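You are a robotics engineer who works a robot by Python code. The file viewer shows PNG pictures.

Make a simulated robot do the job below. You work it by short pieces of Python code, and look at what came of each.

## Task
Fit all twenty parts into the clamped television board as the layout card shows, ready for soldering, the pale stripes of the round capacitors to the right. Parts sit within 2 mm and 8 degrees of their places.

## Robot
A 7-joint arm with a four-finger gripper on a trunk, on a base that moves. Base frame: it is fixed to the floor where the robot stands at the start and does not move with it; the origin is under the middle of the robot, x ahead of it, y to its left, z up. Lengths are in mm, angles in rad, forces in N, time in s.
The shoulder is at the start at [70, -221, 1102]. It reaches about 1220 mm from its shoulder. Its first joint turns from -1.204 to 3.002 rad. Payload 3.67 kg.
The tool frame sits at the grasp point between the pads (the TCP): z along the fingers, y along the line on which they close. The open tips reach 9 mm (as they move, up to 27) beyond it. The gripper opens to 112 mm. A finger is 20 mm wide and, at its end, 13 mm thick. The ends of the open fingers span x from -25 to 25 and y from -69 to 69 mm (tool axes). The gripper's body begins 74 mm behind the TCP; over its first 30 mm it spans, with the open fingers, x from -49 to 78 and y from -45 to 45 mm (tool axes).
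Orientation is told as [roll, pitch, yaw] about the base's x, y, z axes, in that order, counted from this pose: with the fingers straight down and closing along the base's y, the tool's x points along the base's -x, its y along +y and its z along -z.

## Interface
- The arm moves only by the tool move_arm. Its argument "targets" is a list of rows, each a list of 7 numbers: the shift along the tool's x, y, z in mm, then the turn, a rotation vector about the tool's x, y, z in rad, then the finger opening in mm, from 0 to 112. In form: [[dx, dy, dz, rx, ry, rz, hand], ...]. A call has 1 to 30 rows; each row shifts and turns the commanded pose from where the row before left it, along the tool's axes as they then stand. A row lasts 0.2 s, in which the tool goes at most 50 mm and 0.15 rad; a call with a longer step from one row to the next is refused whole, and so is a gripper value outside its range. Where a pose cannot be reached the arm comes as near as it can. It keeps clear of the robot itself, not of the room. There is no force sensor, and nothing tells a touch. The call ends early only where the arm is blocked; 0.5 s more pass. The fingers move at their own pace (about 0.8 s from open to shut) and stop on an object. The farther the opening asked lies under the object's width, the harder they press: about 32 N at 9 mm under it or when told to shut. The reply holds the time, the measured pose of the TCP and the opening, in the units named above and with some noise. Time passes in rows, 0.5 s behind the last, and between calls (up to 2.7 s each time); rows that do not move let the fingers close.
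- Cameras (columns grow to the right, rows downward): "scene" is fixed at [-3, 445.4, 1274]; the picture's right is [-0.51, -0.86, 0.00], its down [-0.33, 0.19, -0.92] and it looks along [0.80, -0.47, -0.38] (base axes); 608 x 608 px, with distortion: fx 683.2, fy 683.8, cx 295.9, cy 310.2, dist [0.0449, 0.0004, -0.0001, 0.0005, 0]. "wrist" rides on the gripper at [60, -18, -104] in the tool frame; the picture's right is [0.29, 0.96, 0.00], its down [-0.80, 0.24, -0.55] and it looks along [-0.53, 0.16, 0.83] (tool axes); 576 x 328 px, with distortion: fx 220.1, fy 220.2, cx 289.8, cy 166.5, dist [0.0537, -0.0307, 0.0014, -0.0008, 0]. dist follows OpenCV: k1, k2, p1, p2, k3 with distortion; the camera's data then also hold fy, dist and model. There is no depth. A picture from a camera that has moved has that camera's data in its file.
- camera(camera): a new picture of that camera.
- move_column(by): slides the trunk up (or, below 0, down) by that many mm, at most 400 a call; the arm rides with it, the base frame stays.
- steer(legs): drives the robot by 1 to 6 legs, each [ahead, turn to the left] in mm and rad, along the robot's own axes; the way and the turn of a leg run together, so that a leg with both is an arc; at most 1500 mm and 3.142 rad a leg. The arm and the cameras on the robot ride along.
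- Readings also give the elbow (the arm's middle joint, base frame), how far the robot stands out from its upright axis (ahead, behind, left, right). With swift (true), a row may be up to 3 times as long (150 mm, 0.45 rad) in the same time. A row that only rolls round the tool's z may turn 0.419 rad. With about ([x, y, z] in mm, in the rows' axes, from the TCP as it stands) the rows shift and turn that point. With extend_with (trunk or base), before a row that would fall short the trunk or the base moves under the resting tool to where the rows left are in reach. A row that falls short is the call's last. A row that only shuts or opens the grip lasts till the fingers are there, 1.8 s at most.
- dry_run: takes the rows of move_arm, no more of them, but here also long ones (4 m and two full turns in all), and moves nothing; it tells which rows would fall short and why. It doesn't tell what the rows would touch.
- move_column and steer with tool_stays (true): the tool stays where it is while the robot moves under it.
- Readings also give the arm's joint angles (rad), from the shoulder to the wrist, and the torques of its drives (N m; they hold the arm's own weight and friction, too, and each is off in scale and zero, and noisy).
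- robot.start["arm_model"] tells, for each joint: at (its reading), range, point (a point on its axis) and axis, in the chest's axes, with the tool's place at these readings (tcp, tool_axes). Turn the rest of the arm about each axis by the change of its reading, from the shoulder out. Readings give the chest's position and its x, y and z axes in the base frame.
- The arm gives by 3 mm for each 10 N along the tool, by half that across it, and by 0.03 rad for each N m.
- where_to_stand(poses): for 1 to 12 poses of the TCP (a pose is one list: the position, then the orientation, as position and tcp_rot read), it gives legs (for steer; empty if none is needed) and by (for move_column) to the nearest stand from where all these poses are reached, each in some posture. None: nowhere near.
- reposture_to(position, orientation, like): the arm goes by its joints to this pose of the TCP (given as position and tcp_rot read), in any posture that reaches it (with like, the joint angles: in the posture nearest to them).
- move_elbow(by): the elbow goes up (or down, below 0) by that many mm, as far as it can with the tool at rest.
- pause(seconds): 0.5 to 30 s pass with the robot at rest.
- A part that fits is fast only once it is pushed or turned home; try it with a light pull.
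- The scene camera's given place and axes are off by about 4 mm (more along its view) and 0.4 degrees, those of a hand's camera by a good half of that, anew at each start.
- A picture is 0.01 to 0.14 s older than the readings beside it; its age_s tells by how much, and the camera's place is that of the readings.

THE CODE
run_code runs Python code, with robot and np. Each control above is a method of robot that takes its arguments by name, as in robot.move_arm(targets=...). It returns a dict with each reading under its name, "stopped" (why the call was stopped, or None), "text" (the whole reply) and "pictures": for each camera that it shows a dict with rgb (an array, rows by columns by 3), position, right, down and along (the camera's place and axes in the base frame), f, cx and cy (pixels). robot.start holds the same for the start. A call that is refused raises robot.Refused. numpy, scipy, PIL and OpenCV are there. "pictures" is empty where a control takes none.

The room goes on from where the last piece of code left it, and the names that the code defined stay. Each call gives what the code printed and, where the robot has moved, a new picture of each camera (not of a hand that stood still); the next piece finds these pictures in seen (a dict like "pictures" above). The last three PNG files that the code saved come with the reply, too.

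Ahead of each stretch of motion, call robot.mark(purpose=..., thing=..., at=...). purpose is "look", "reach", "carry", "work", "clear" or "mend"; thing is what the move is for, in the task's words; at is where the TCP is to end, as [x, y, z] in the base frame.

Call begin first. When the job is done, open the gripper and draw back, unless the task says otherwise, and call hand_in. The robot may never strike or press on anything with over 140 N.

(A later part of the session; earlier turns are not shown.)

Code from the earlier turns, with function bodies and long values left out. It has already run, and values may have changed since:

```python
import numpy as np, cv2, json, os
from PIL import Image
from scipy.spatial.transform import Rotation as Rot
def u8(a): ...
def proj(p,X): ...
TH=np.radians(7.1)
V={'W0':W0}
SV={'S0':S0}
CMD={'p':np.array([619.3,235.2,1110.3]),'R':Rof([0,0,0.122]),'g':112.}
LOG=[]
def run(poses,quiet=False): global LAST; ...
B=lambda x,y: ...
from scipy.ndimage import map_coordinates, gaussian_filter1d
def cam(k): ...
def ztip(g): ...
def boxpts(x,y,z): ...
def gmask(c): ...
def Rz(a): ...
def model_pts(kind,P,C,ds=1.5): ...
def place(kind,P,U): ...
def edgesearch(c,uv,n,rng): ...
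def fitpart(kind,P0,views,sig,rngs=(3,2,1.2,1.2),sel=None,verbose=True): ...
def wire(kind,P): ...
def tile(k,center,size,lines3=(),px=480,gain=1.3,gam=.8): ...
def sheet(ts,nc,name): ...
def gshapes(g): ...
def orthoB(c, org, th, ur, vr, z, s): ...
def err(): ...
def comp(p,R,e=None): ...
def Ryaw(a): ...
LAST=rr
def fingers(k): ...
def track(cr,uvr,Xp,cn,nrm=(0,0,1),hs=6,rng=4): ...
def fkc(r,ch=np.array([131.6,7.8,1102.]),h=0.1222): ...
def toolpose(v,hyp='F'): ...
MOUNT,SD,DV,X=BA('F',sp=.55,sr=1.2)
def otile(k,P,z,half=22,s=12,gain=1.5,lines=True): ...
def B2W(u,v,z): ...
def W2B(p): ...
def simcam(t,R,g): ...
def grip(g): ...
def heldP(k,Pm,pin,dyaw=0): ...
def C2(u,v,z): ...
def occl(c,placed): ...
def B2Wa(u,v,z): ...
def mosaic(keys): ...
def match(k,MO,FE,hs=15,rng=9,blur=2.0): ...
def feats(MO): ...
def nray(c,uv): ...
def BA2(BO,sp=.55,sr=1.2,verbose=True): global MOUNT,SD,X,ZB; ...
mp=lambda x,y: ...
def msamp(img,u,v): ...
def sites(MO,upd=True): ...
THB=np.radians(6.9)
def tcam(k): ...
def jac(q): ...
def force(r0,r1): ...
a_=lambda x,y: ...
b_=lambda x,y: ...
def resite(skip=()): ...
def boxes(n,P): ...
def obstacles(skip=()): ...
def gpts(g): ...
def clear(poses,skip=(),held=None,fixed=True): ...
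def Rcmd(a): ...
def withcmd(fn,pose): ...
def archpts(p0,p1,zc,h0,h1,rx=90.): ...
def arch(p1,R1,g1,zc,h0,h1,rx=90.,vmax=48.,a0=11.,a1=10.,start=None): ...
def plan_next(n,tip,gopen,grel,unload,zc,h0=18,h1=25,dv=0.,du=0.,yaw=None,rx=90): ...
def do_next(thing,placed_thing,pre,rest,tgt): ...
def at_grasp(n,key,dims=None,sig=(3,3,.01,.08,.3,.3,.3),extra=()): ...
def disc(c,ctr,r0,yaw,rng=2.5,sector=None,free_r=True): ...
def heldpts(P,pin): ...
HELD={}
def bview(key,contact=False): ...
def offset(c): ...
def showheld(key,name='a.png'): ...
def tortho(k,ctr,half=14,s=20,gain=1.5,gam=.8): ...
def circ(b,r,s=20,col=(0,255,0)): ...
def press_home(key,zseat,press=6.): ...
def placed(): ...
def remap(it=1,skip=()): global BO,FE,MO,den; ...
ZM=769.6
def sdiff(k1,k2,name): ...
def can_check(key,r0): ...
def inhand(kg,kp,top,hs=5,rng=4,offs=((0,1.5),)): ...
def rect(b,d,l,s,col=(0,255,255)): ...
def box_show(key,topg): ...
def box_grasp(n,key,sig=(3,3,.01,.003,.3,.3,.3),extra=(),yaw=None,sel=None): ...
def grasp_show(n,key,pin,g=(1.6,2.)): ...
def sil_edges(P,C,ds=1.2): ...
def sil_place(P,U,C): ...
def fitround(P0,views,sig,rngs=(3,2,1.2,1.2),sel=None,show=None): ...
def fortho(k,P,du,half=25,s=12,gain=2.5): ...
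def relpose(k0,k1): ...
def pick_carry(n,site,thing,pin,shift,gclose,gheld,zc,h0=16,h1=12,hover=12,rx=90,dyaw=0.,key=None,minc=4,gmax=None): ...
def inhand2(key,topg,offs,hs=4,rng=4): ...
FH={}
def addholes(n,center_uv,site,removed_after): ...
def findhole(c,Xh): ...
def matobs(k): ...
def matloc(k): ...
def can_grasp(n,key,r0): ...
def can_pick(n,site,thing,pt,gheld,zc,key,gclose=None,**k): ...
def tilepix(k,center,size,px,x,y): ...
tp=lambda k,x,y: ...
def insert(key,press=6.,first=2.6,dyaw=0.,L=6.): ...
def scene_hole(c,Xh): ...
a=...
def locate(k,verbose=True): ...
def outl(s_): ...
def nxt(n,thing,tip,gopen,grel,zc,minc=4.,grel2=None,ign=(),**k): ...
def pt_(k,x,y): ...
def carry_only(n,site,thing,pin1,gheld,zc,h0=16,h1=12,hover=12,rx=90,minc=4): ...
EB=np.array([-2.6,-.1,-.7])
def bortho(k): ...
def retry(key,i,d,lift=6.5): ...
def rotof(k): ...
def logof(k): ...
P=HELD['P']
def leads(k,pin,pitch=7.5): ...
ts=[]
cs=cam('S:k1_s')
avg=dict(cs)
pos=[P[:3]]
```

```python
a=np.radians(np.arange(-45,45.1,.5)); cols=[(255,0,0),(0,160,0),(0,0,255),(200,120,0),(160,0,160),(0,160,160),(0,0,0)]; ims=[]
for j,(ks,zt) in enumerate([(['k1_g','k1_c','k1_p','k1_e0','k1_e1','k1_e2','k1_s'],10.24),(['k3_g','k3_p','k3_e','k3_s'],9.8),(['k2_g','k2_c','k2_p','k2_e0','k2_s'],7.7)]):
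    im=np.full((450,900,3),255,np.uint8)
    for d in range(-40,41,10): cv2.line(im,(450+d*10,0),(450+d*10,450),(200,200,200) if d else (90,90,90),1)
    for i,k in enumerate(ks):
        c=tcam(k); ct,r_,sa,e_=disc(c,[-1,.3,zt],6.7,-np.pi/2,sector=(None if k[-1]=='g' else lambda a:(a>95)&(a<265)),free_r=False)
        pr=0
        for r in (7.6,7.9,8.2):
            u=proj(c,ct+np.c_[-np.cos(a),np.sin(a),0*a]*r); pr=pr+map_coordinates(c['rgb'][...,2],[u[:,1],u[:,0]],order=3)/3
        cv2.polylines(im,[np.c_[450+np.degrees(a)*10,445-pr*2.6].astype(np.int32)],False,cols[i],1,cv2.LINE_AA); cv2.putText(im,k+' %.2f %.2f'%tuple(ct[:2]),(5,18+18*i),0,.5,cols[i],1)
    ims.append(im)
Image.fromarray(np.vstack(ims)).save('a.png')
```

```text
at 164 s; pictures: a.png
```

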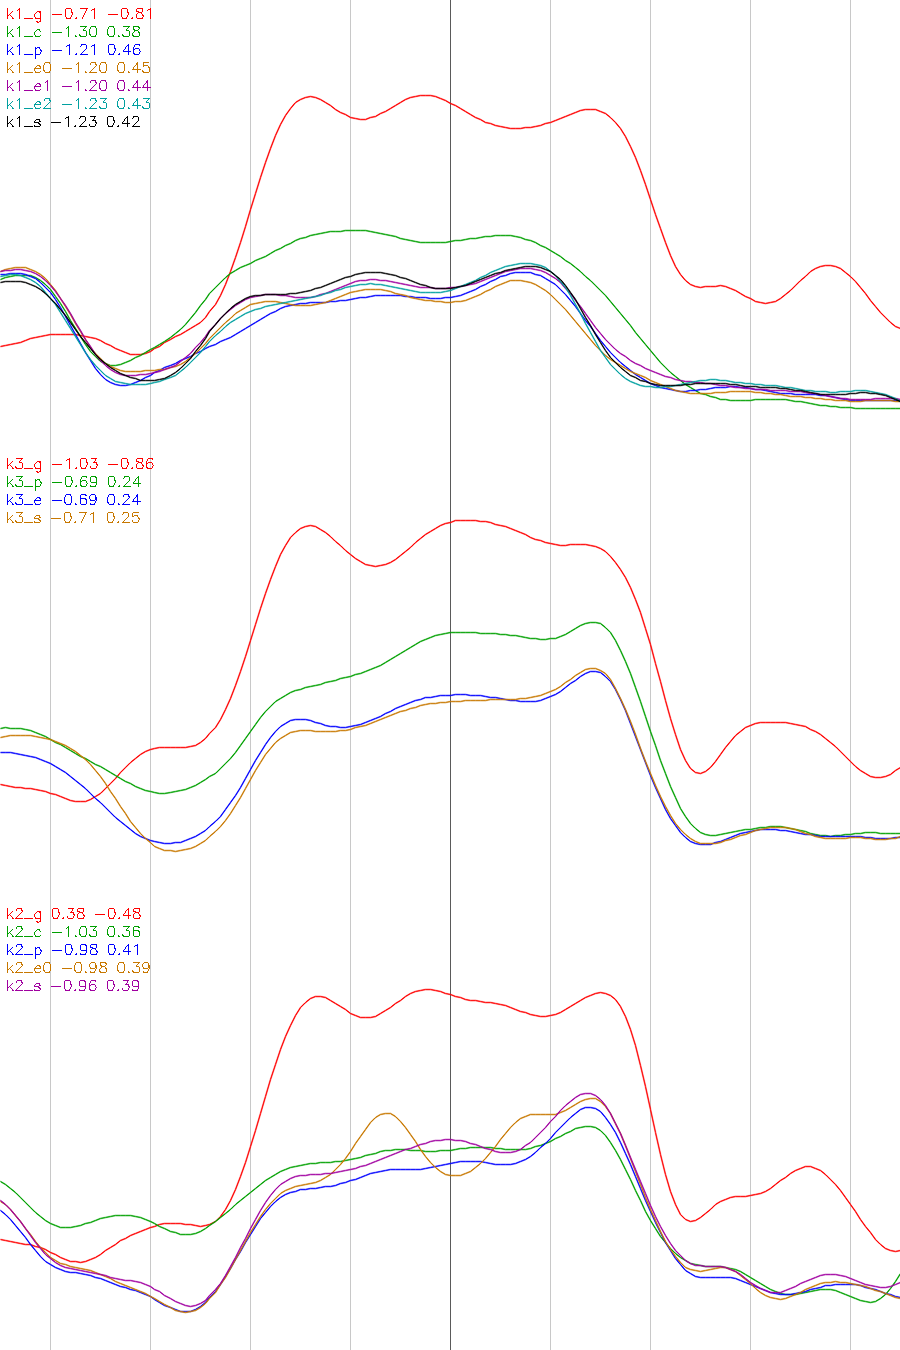

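```python
def stripe(k,zt,r0,rs):
    c=tcam(k); ct,r_,sa,e_=disc(c,[-1,.3,zt],r0,-np.pi/2,sector=(None if k[-1]=='g' else lambda a:(a>95)&(a<265)),free_r=False); a=np.radians(np.arange(-45,45.1,.5)); pr=0
    for r in rs:
        u=proj(c,ct+np.c_[-np.cos(a),np.sin(a),0*a]*r); pr=pr+map_coordinates(c['rgb'][...,2],[u[:,1],u[:,0]],order=3)/len(rs)
    return ct,np.degrees(a),pr
R1=Rz(np.radians(5.))@CMD['R']; R0_=CMD['R'].copy(); ze=V['k1_e2']['cmd']['p'][2]; p0=CMD['p'].copy(); g=CMD['g']
p1=p0+R0_@HELD['pin']-R1@HELD['pin']+Rz(TH)@[0,-.05,0]
robot.mark(purpose='mend',thing=HELD['thing'],at=(np.r_[p1[:2],ze]+EB).tolist())
run([(np.r_[p0[:2],ze+2],R0_,g),(np.r_[p1[:2],ze+6],Rz(np.radians(2.5))@R0_,g),(np.r_[p1[:2],ze+5],R1,g),(np.r_[p1[:2],ze+2],R1,g),(np.r_[p1[:2],ze-1],R1,g)],quiet=True)
c=bview('k1_e3',True); o=offset(c); F=force(HELD['rf'],LAST)[0]; print(o,F)
if o[2]<4.5 and F[2]<7.5:
    print(press_home('k1',c['t'][2]-o[2])); showheld('k1_s')
else: showheld('k1_e3')
```

```text
k1_e3 n 54 rms px 0.38 true-cmd [-1.32 -0.14  2.44] rot [ 0.68 -5.89 83.57]
[0.23 0.11 5.04] [ 1.46 -1.52  6.49]
at 166 s; pictures: scene, wrist, a.png
```

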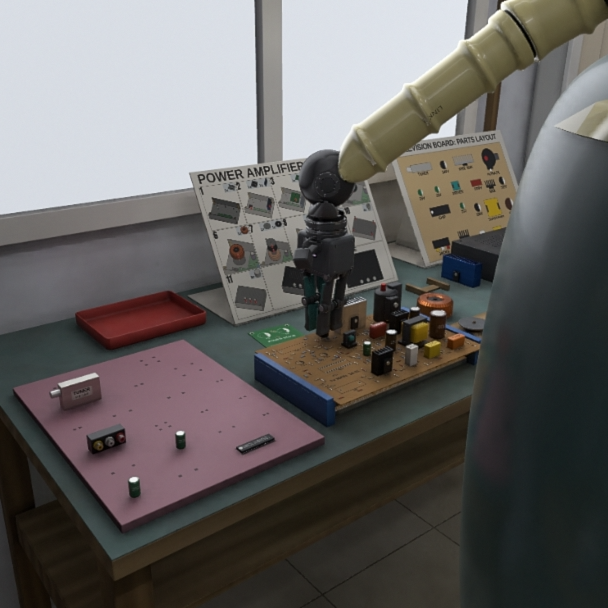

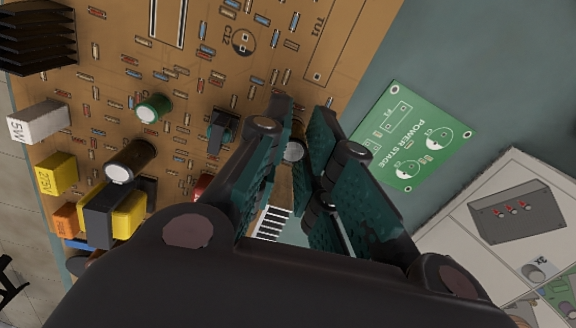

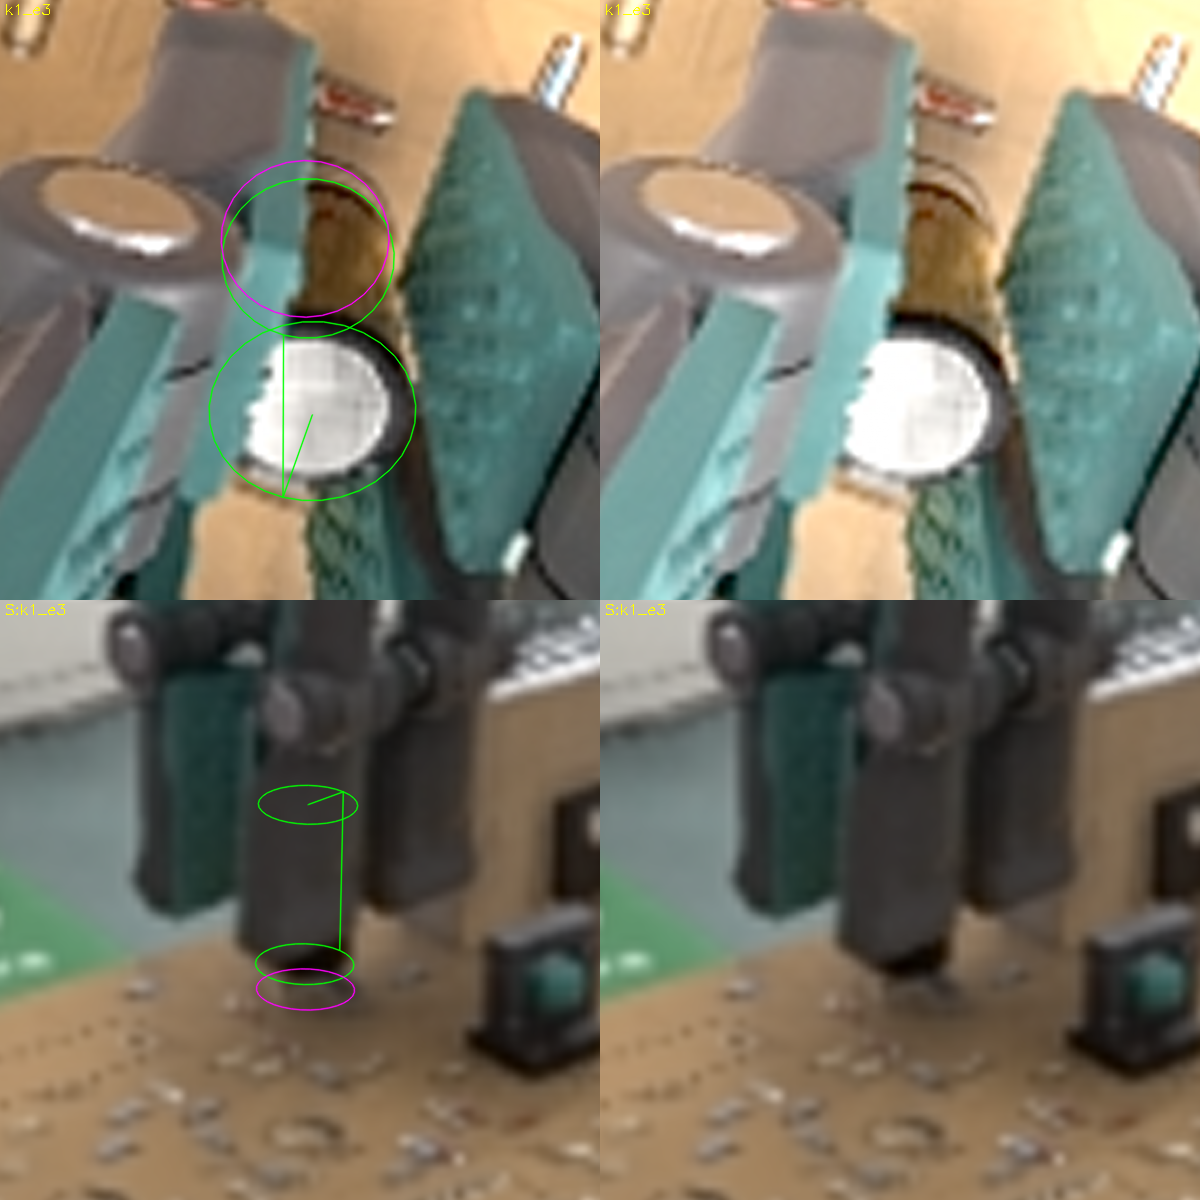

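```python
for k in ['k1_p','k1_e0','k1_e1','k1_e2','k1_s','k1_e3']:
    c=cam(k); print(k,'cmd z %.2f'%V[k]['cmd']['p'][2],'read',V[k]['tcp'],'located',W2B(c['t']),'DV',DV[k].round(2))
for ks in [('tr_p','tr_e0','tr_e1','tr_e2','tr_e3','tr_s'),('ye_p','ye_e','ye_e2','ye_e3','ye_e4','ye_s')]:
    for k in ks: c=cam(k); print(k,'cmd z %.2f'%V[k]['cmd']['p'][2],'located',W2B(c['t']),'rot',Rot.from_matrix(c['Rt']@Ryaw(THB).T).as_rotvec().round(4)*1e3)
def shift(k1,k2,box):
    x0,y0,x1,y1=box; A=SV[k1]['rgb'].mean(2).astype(np.float32); B=SV[k2]['rgb'].mean(2).astype(np.float32); Wm=np.array([[1,0,x0],[0,1,y0]],np.float32)
    _,Wm=cv2.findTransformECC(A[y0:y1,x0:x1],B,Wm,cv2.MOTION_TRANSLATION,(3,100,1e-6),None,1); return (Wm[:,2]-[x0,y0]).round(2)
for k in ['k1_e0','k1_e1','k1_e2','k1_s','k1_e3']:
    print(k,'fingers',shift('k1_e0',k,(303,275,338,332)),'board',shift('k1_p',k,(275,345,340,385)),'wide',shift('k1_p',k,(346,297,368,328)),'parts',shift('k1_p',k,(360,330,440,375)))
```

```text
k1_p cmd z 852.13 read [ 866.1 -127.5  851.5] located [ 78.56  20.52 851.23] DV [-0.08 -0.44  0.01  2.03  0.44 -0.19]
k1_e0 cmd z 843.03 read [ 866.2 -128.7  845.8] located [ 78.87  20.9  845.83] DV [ 0.2   1.19  0.45  0.88  0.77 -0.13]
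k1_e1 cmd z 843.03 read [ 866.  -128.6  845.8] located [ 78.76  21.05 845.69] DV [-0.25  1.21  0.36  1.36  0.15 -0.64]
k1_e2 cmd z 843.03 read [ 865.6 -126.5  844.8] located [ 78.66  21.56 844.74] DV [ 0.23 -0.36  0.3   1.82  0.17 -0.7 ]
k1_s cmd z 833.43 read [ 866.6 -127.   844.4] located [ 78.6   22.01 844.37] DV [-0.03  0.05  0.09  0.97  0.72 -1.18]
k1_e3 cmd z 842.03 read [ 866.4 -127.5  844.7] located [ 78.32  21.56 844.47] DV [-0.39  0.8  -0.42  2.71  0.29 -0.62]
tr_p cmd z 848.74 located [-27.6  -85.48 846.03] rot [-4.7  2.8  2.8]
tr_e0 cmd z 838.09 located [-26.87 -82.93 842.03] rot [-0.2  0.4 -5.3]
tr_e1 cmd z 838.09 located [-26.89 -82.97 842.05] rot [ 0.5  0.2 -5.2]
tr_e2 cmd z 838.09 located [-26.85 -85.08 840.8 ] rot [ 1.1 -5.1  1.4]
tr_e3 cmd z 838.09 located [-26.77 -85.   840.44] rot [-0.4 -4.   1.3]
tr_s cmd z 827.89 located [-26.62 -85.02 836.09] rot [-0.1 -1.9  1. ]
ye_p cmd z 846.89 located [-73.63 -75.71 845.3 ] rot [-1.4 -0.8 -4.1]
ye_e cmd z 837.56 located [-73.72 -78.45 838.36] rot [ 0.  -0.5 -4. ]
ye_e2 cmd z 837.56 located [-73.86 -77.61 838.5 ] rot [-3.2 -3.3 -4.2]
ye_e3 cmd z 837.56 located [-73.85 -76.26 837.7 ] rot [-1.3 -3.1 -3.2]
ye_e4 cmd z 833.96 located [-73.9 -76.1 835.4] rot [ 0.1 -4.  -3.1]
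ye_s cmd z 825.99 located [-73.69 -76.08 832.3 ] rot [-0.3 -0.8 -2.9]
k1_e0 fingers [0. 0.] board [-0.02  0.01] wide [0.07 0.01] parts [0.01 0.  ]
k1_e1 fingers [0.02 0.04] board [-0.01  0.02] wide [0.07 0.01] parts [0.02 0.  ]
k1_e2 fingers [-0.14  0.6 ] board [-0.01  0.03] wide [0.08 0.01] parts [ 0.02 -0.  ]
k1_s fingers [-0.44  1.  ] board [-0.02  0.02] wide [ 0.06 -0.01] parts [0.01 0.  ]
k1_e3 fingers [0.59 1.31] board [-0.02  0.01] wide [0.1  0.02] parts [0.01 0.01]
at 166 s; pictures: none, as the robot has not moved
```

```python
p0=CMD['p'].copy(); R_=CMD['R']; g=CMD['g']
robot.mark(purpose='mend',thing=HELD['thing'],at=(p0+EB-[0,0,2]).tolist())
cs_=[(0,1.2,1.2),(-1.1,.5,1.),(-.9,-.8,.8),(.5,-1.1,.6),(1.2,.2,.4),(.3,.5,-.6),(.1,.3,-2.5)]
run([(p0+Rz(TH)@[a_,b_,z_],R_,g) for a_,b_,z_ in cs_],quiet=True)
c=bview('k1_e4',True); o=offset(c); F=force(HELD['rf'],LAST)[0]; print(o,F); showheld('k1_e4')
```

```text
k1_e4 n 55 rms px 0.38 true-cmd [-1.4   0.11  4.88] rot [ 0.76 -5.03 83.24]
[0.25 0.68 4.98] [ 0.56 -1.91 11.36]
at 167 s; pictures: scene, wrist, a.png
```

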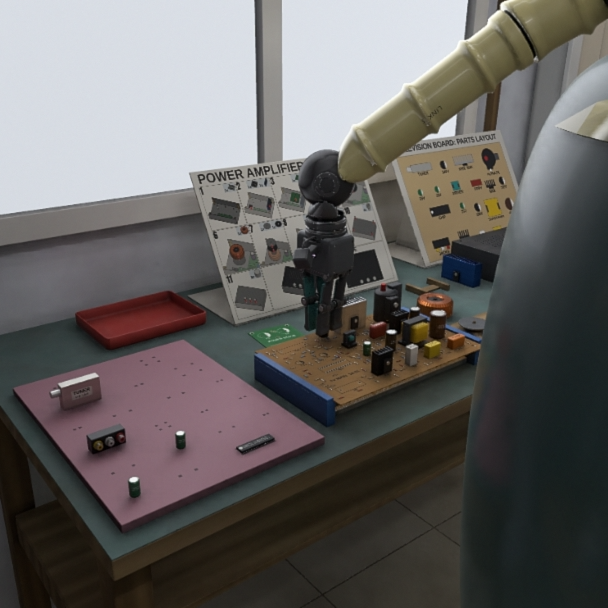

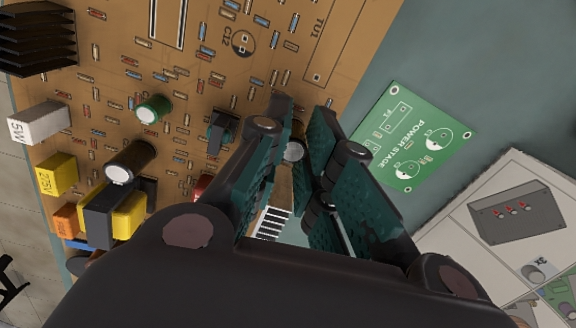

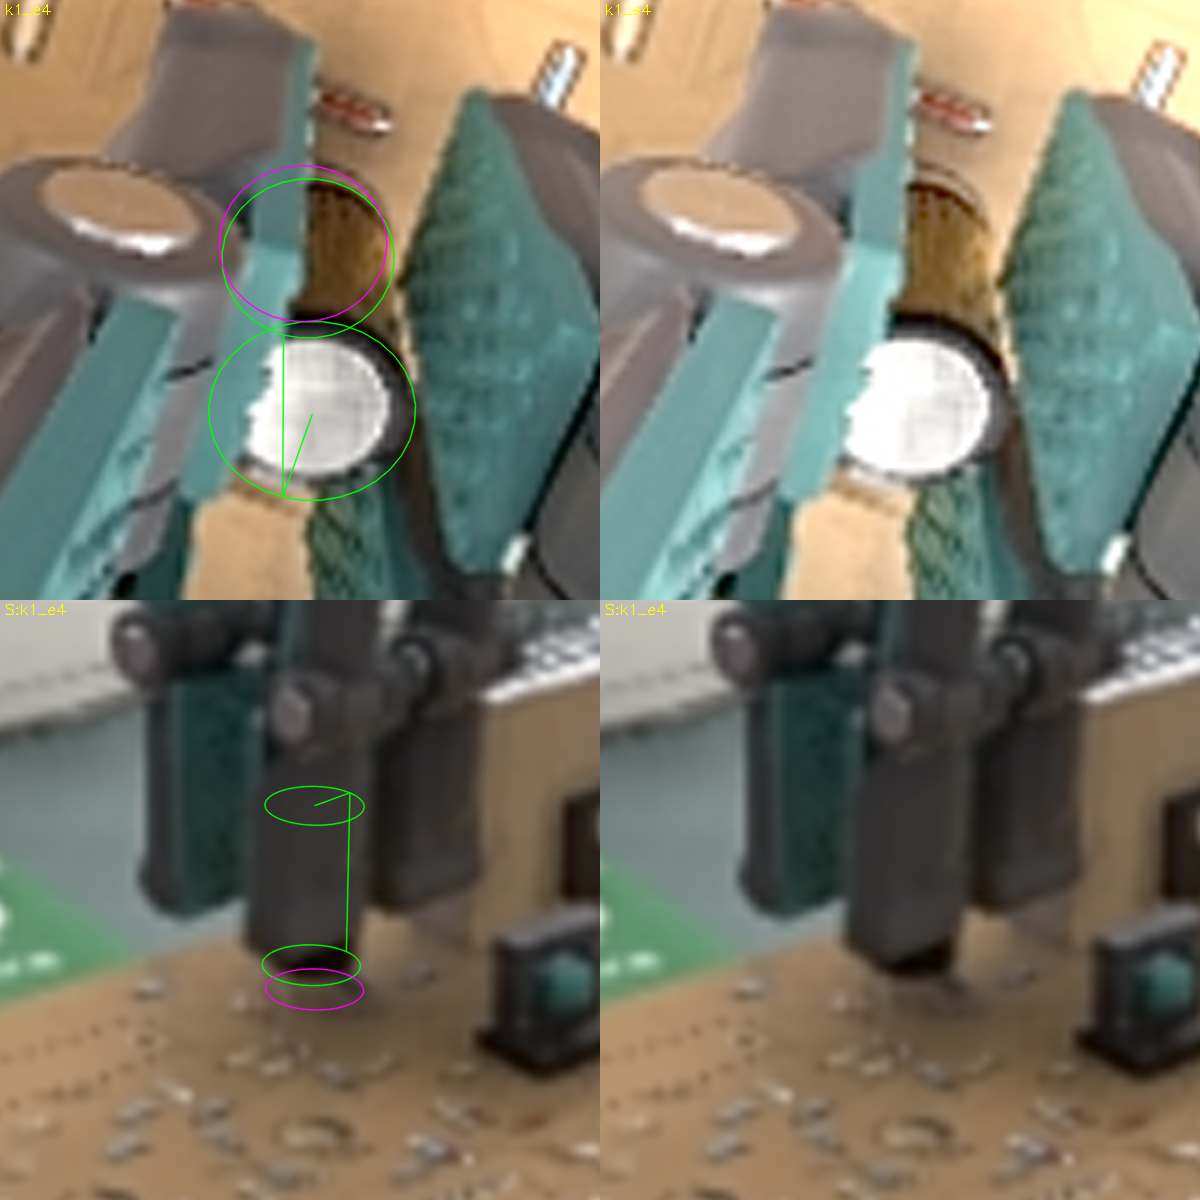

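```python
def wshift(k1,k2,box):
    x0,y0,x1,y1=box; A=V[k1]['rgb'].mean(2).astype(np.float32); B=V[k2]['rgb'].mean(2).astype(np.float32); Wm=np.array([[1,0,x0],[0,1,y0]],np.float32)
    q,Wm=cv2.findTransformECC(A[y0:y1,x0:x1],B,Wm,cv2.MOTION_TRANSLATION,(3,100,1e-6),None,1); return (Wm[:,2]-[x0,y0]).round(2),round(q,2)
for k in ['k2_p','k2_e0','k3_e','k1_p','k1_e0','k1_e4']:
    print(k,'FL knuckle',wshift('k3_p',k,(252,116,280,132)),'BL knuckle',wshift('k3_p',k,(345,142,370,158)),'BR',wshift('k3_p',k,(312,195,340,215)))
def crop(k,box,s=14,g=1.7): 
    x0,y0,x1,y1=box; b=u8(255*np.clip(cv2.resize(V[k]['rgb'][y0:y1,x0:x1].astype(np.float32),None,fx=s,fy=s,interpolation=cv2.INTER_CUBIC)*g/255,0,1)**.8).copy()
    for i in range(0,b.shape[1],5*s): cv2.line(b,(i,0),(i,b.shape[0]),(0,255,0),1) if i%(10*s)==0 else None
    for i in range(0,b.shape[0],10*s): cv2.line(b,(0,i),(b.shape[1],i),(0,255,0),1)
    cv2.putText(b,k,(4,14),0,.5,(255,255,0),1); return b
Image.fromarray(np.hstack([crop(k,(276,105,314,170)) for k in ['k3_p','k1_p','k2_p']])).save('a.png')
ts=[]
for k,pin in [('k3_p',[-.8,.28,41.55]),('k1_p',[-.8,.28,40.9]),('k2_p',[-.8,.28,38.83]),('k3_e',[-.8,.28,41.55]),('k1_e0',[-.8,.28,40.9]),('k2_e0',[-.8,.28,38.83])]:
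    c=cam(k); b=c['t']+c['Rt']@np.array(pin); a_=np.radians(np.arange(90,271,10))+THB-.6; ring=b+8.7*np.c_[np.cos(a_),np.sin(a_),0*a_]
    ts.append(tile('S:'+k,b+[0,0,-1],32,[ring]+leads(k,pin),px=500,gain=2))
sheet(ts,3,'b.png')
```

```text
k2_p FL knuckle (array([0.11, 0.02]), 0.99) BL knuckle (array([0.21, 0.1 ]), 0.98) BR (array([0.11, 0.03]), 0.99)
k2_e0 FL knuckle (array([0.11, 0.02]), 0.99) BL knuckle (array([0.15, 0.15]), 0.97) BR (array([0.06, 0.04]), 0.99)
k3_e FL knuckle (array([-0.02,  0.01]), 1.0) BL knuckle (array([0.02, 0.01]), 1.0) BR (array([-0.01, -0.  ]), 1.0)
k1_p FL knuckle (array([-0.07, -0.12]), 0.98) BL knuckle (array([0.02, 0.15]), 0.96) BR (array([0.25, 0.12]), 0.99)
k1_e0 FL knuckle (array([-0.12, -0.1 ]), 0.98) BL knuckle (array([0.16, 0.16]), 0.96) BR (array([0.2 , 0.06]), 0.99)
k1_e4 FL knuckle (array([-0.08, -0.1 ]), 0.97) BL knuckle (array([0.15, 0.11]), 0.95) BR (array([0.27, 0.13]), 0.96)
at 167 s; pictures: a.png, b.png
```

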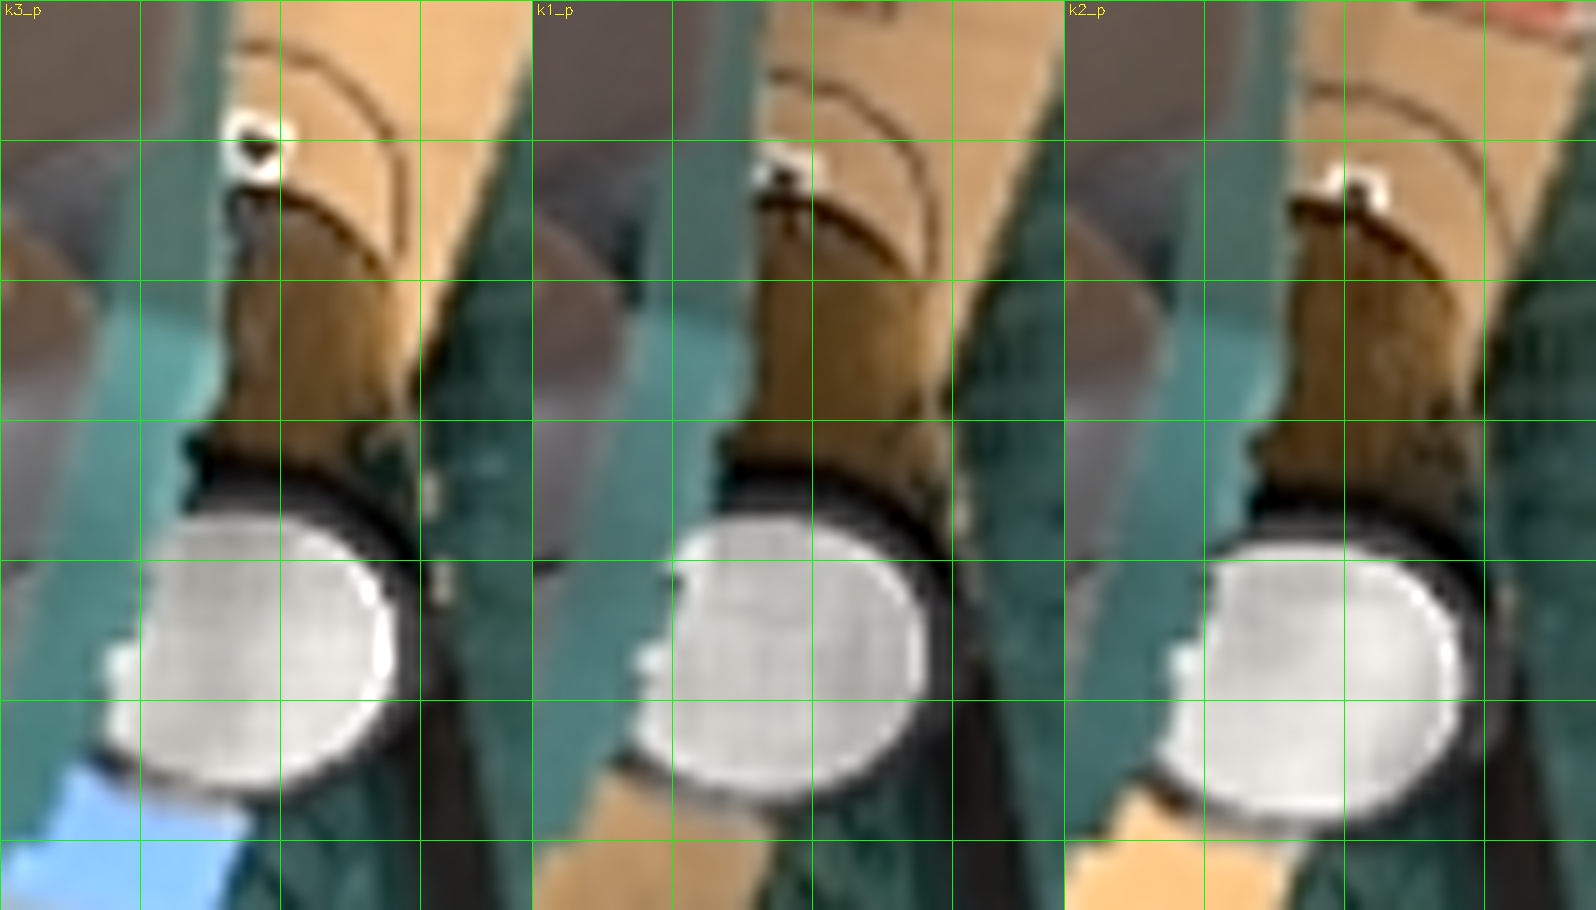

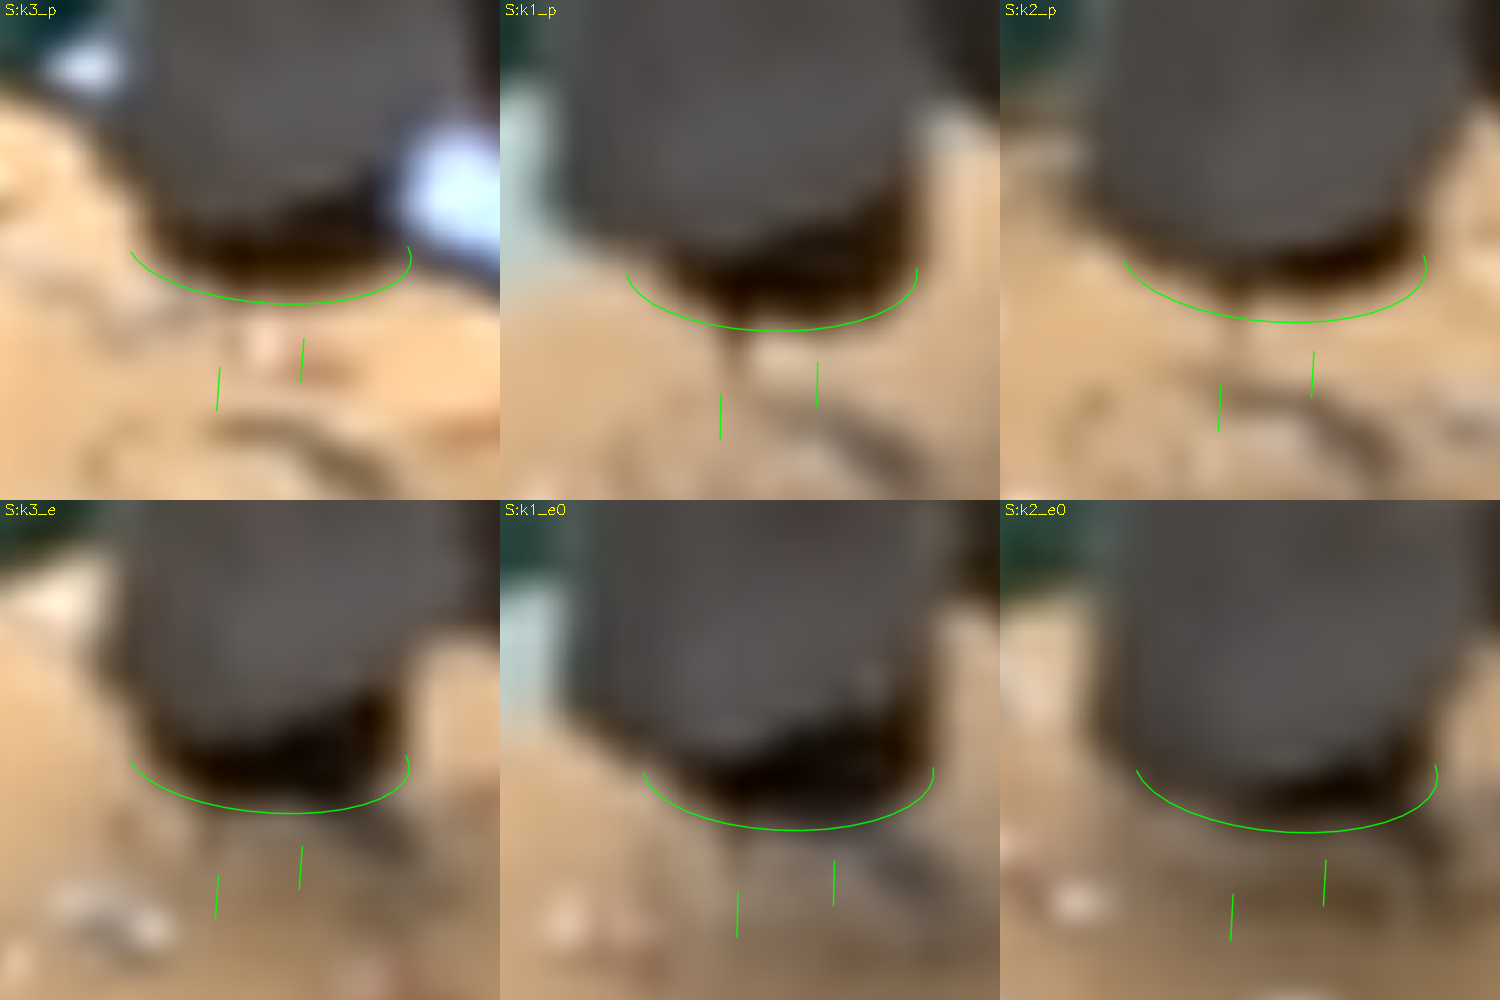

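```python
p0=CMD['p'].copy(); R_=CMD['R']; g=CMD['g']; p1=p0+Rz(TH)@[.7,-.3,0]
robot.mark(purpose='mend',thing=HELD['thing'],at=(np.r_[p1[:2],842]+EB).tolist())
run([(np.r_[(p0+p1)[:2]/2,847.],R_,g),(np.r_[p1[:2],848.5],R_,g),(np.r_[p1[:2],845.],R_,g),(np.r_[p1[:2],841.5],R_,g)],quiet=True)
c=bview('k1_e5',True); o=offset(c); F=force(HELD['rf'],LAST)[0]; print(o,F,W2B(c['t']))
if o[2]<4.4 and F[2]<8:
    print(press_home('k1',c['t'][2]-o[2])); showheld('k1_s')
else: showheld('k1_e5')
```

```text
k1_e5 n 52 rms px 0.35 true-cmd [-1.93  0.2   2.95] rot [ 1.68 -1.83 83.24]
[0.3  0.58 5.02] [-1.13 -0.4   8.81] [ 78.57  21.97 844.45]
at 168 s; pictures: scene, wrist, a.png
```

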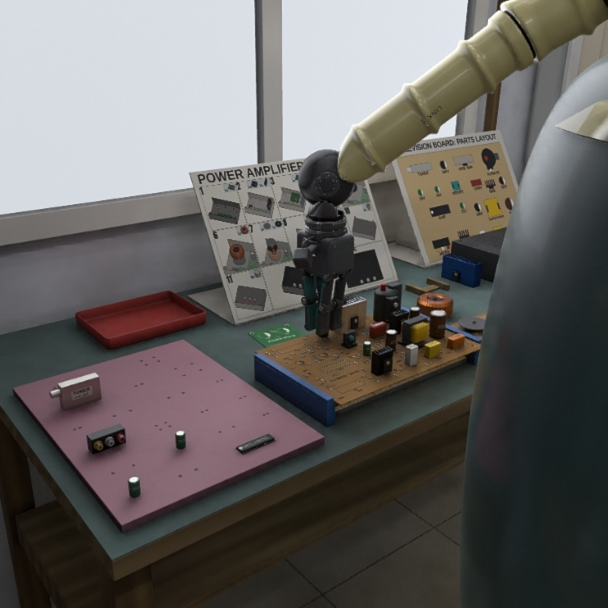

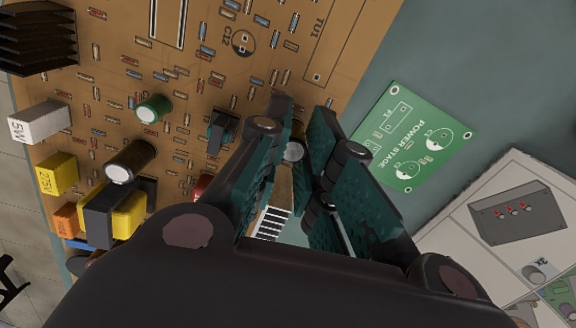

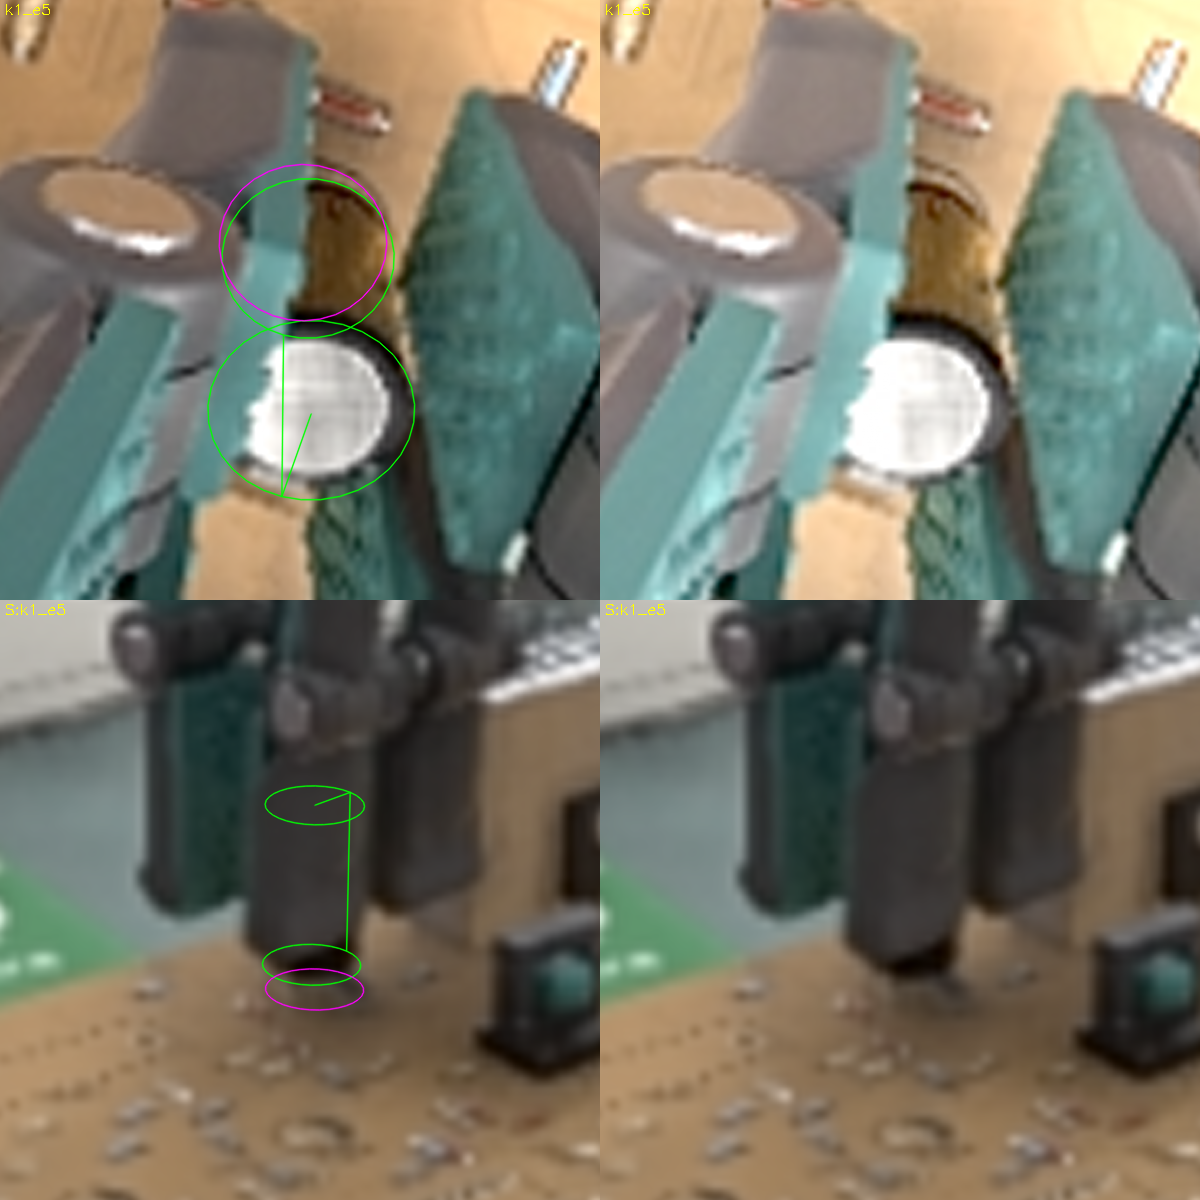

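```python
p0=CMD['p'].copy(); R_=CMD['R']; g=CMD['g']
robot.mark(purpose='mend',thing=HELD['thing'],at=(p0+EB+Rz(TH)@[1.2,-.3,0]).tolist())
run([(p0+Rz(TH)@[a_,b_,z_],R_,g) for a_,b_,z_ in [(.5,-.15,1.8),(1.,-.3,1.6),(1.4,-.4,1.),(1.4,-.4,0)]],quiet=True)
c=bview('k1_e6',True); o=offset(c); F=force(HELD['rf'],LAST)[0]; print(o,F,W2B(c['t'])); showheld('k1_e6')
```

```text
k1_e6 n 52 rms px 0.37 true-cmd [-2.96  0.5   3.01] rot [ 0.3   4.13 83.29]
[0.46 0.57 5.08] [-5.69 -1.5   9.72] [ 78.98  22.   844.51]
at 169 s; pictures: scene, wrist, a.png
```

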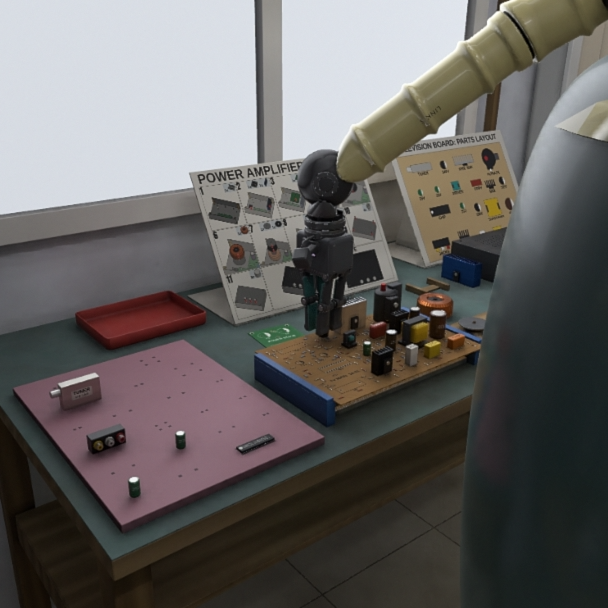

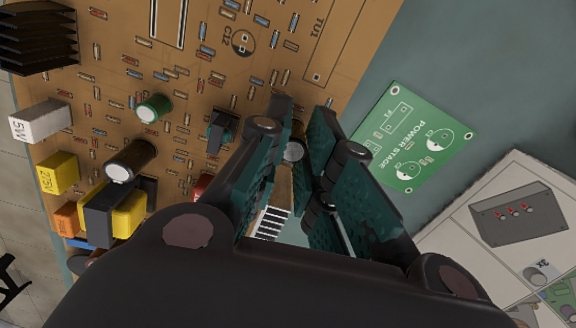

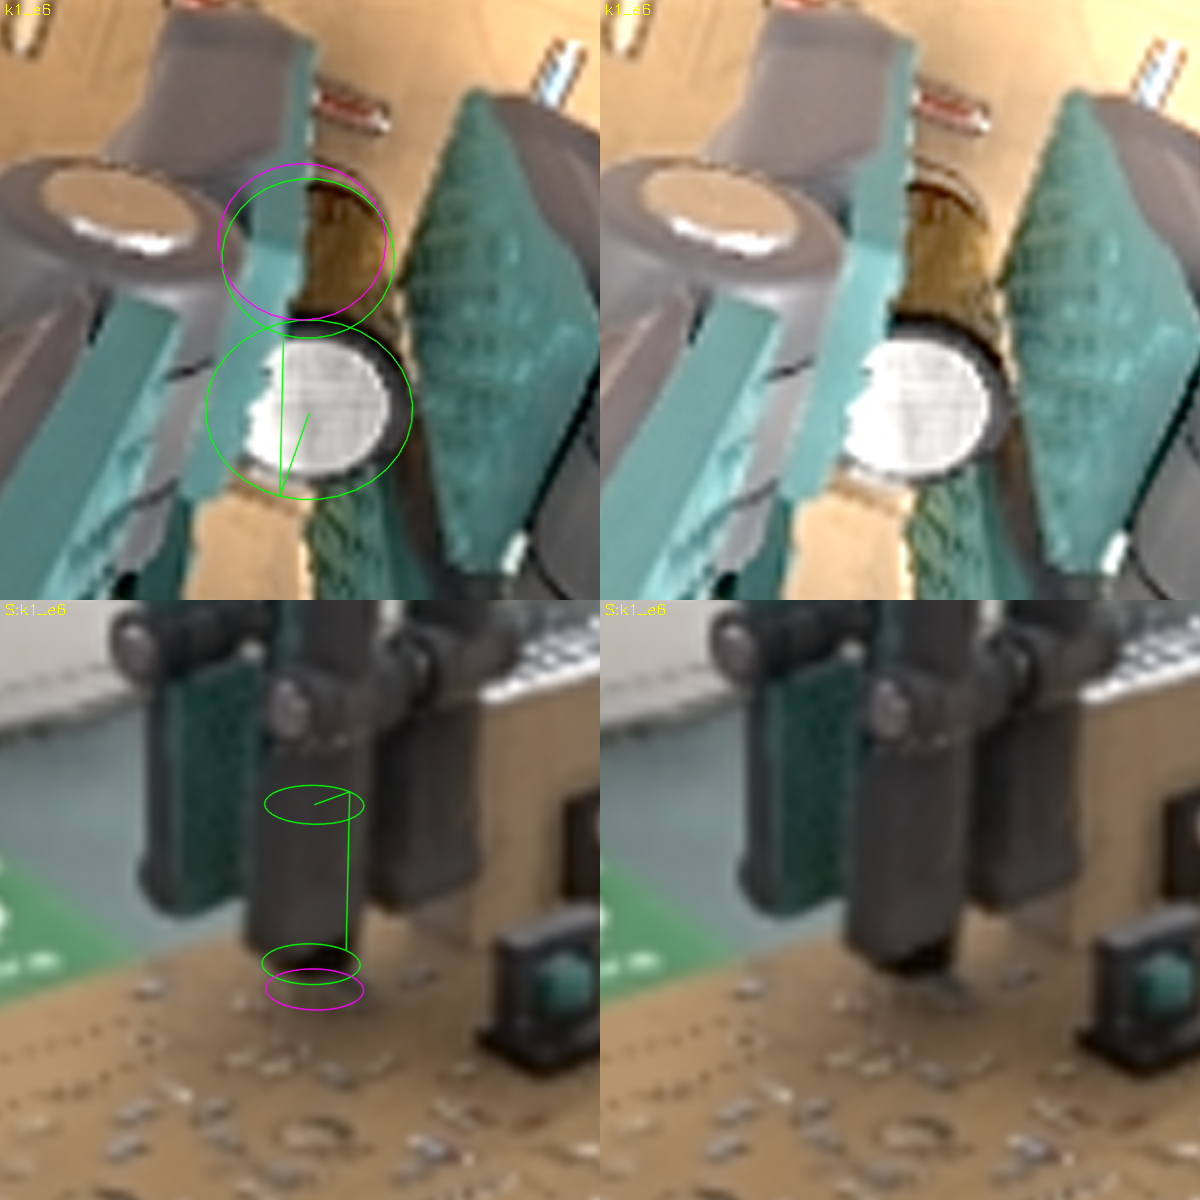

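```python
p0=CMD['p'].copy(); R_=CMD['R']; g=CMD['g']
robot.mark(purpose='mend',thing=HELD['thing'],at=(np.r_[p0[:2],845.4]+EB).tolist())
run([(np.r_[p0[:2],845.4],R_,g)],quiet=True)
c=bview('k1_e7',True); o=offset(c); F=force(HELD['rf'],LAST)[0]; print(o,F,W2B(c['t']))
im=np.full((450,900,3),255,np.uint8)
for d in range(-40,41,10): cv2.line(im,(450+d*10,0),(450+d*10,450),(200,200,200) if d else (90,90,90),1)
for i,k in enumerate(['k1_p','k1_s','k1_e3','k1_e5','k1_e6','k1_e7']):
    ct,a_,pr=stripe(k,10.24,6.7,(7.6,7.9,8.2)); cv2.polylines(im,[np.c_[450+a_*10,445-pr*4].astype(np.int32)],False,cols[i],1,cv2.LINE_AA); cv2.putText(im,k+' %.2f %.2f'%tuple(ct[:2]),(5,18+18*i),0,.5,cols[i],1)
Image.fromarray(im).save('a.png')
```

```text
k1_e7 n 51 rms px 0.41 true-cmd [-2.9   0.49 -0.77] rot [-0.07  5.78 83.39]
[0.45 0.55 5.2 ] [-3.35  1.53 -2.35] [ 79.04  21.99 844.63]
at 170 s; pictures: scene, wrist, a.png
```

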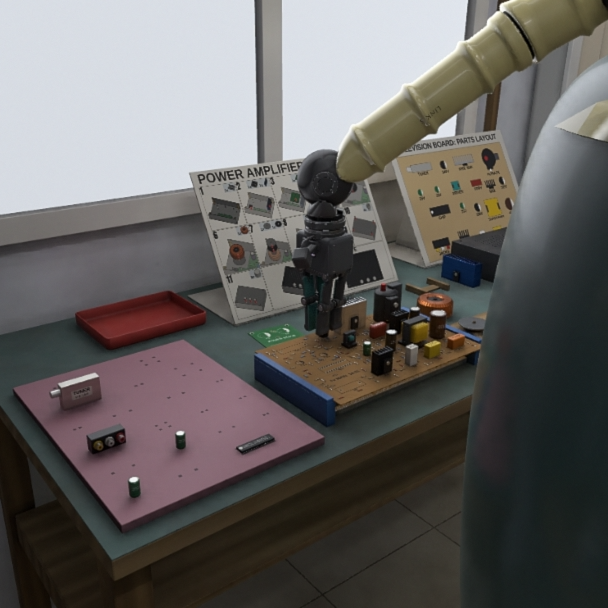

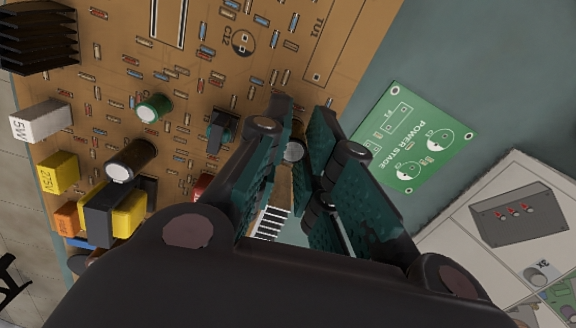

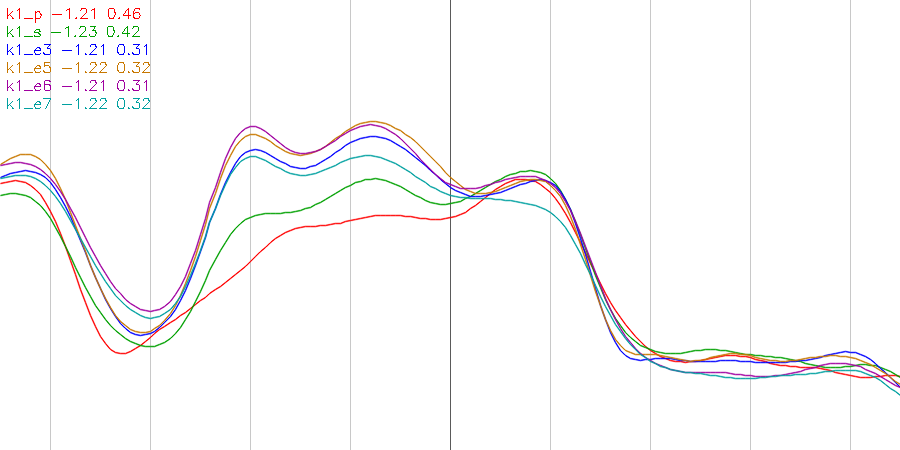

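```python
p0=CMD['p'].copy(); R_=CMD['R']; g=CMD['g']; p1=p0+Rz(TH)@[-1.5,.25,0]
robot.mark(purpose='work',thing=HELD['thing'],at=[float(p1[0]+EB[0]),float(p1[1]+EB[1]),839.5])
run([(np.r_[p1[:2],z_],R_,g) for z_ in (843,839,835,832.5)],quiet=True)
c=bview('k1_s2',True); o=offset(c); F=force(HELD['rf'],LAST)[0]; print(o,F,W2B(c['t']),LAST['grip_width']); showheld('k1_s2')
```

```text
k1_s2 n 52 rms px 0.32 true-cmd [-1.81  0.54 11.64] rot [-1.5  -4.22 83.17]
[0.45 0.62 4.71] [-3.79 -4.18 29.58] [ 78.62  22.15 844.14] 14.5
at 171 s; pictures: scene, wrist, a.png
```

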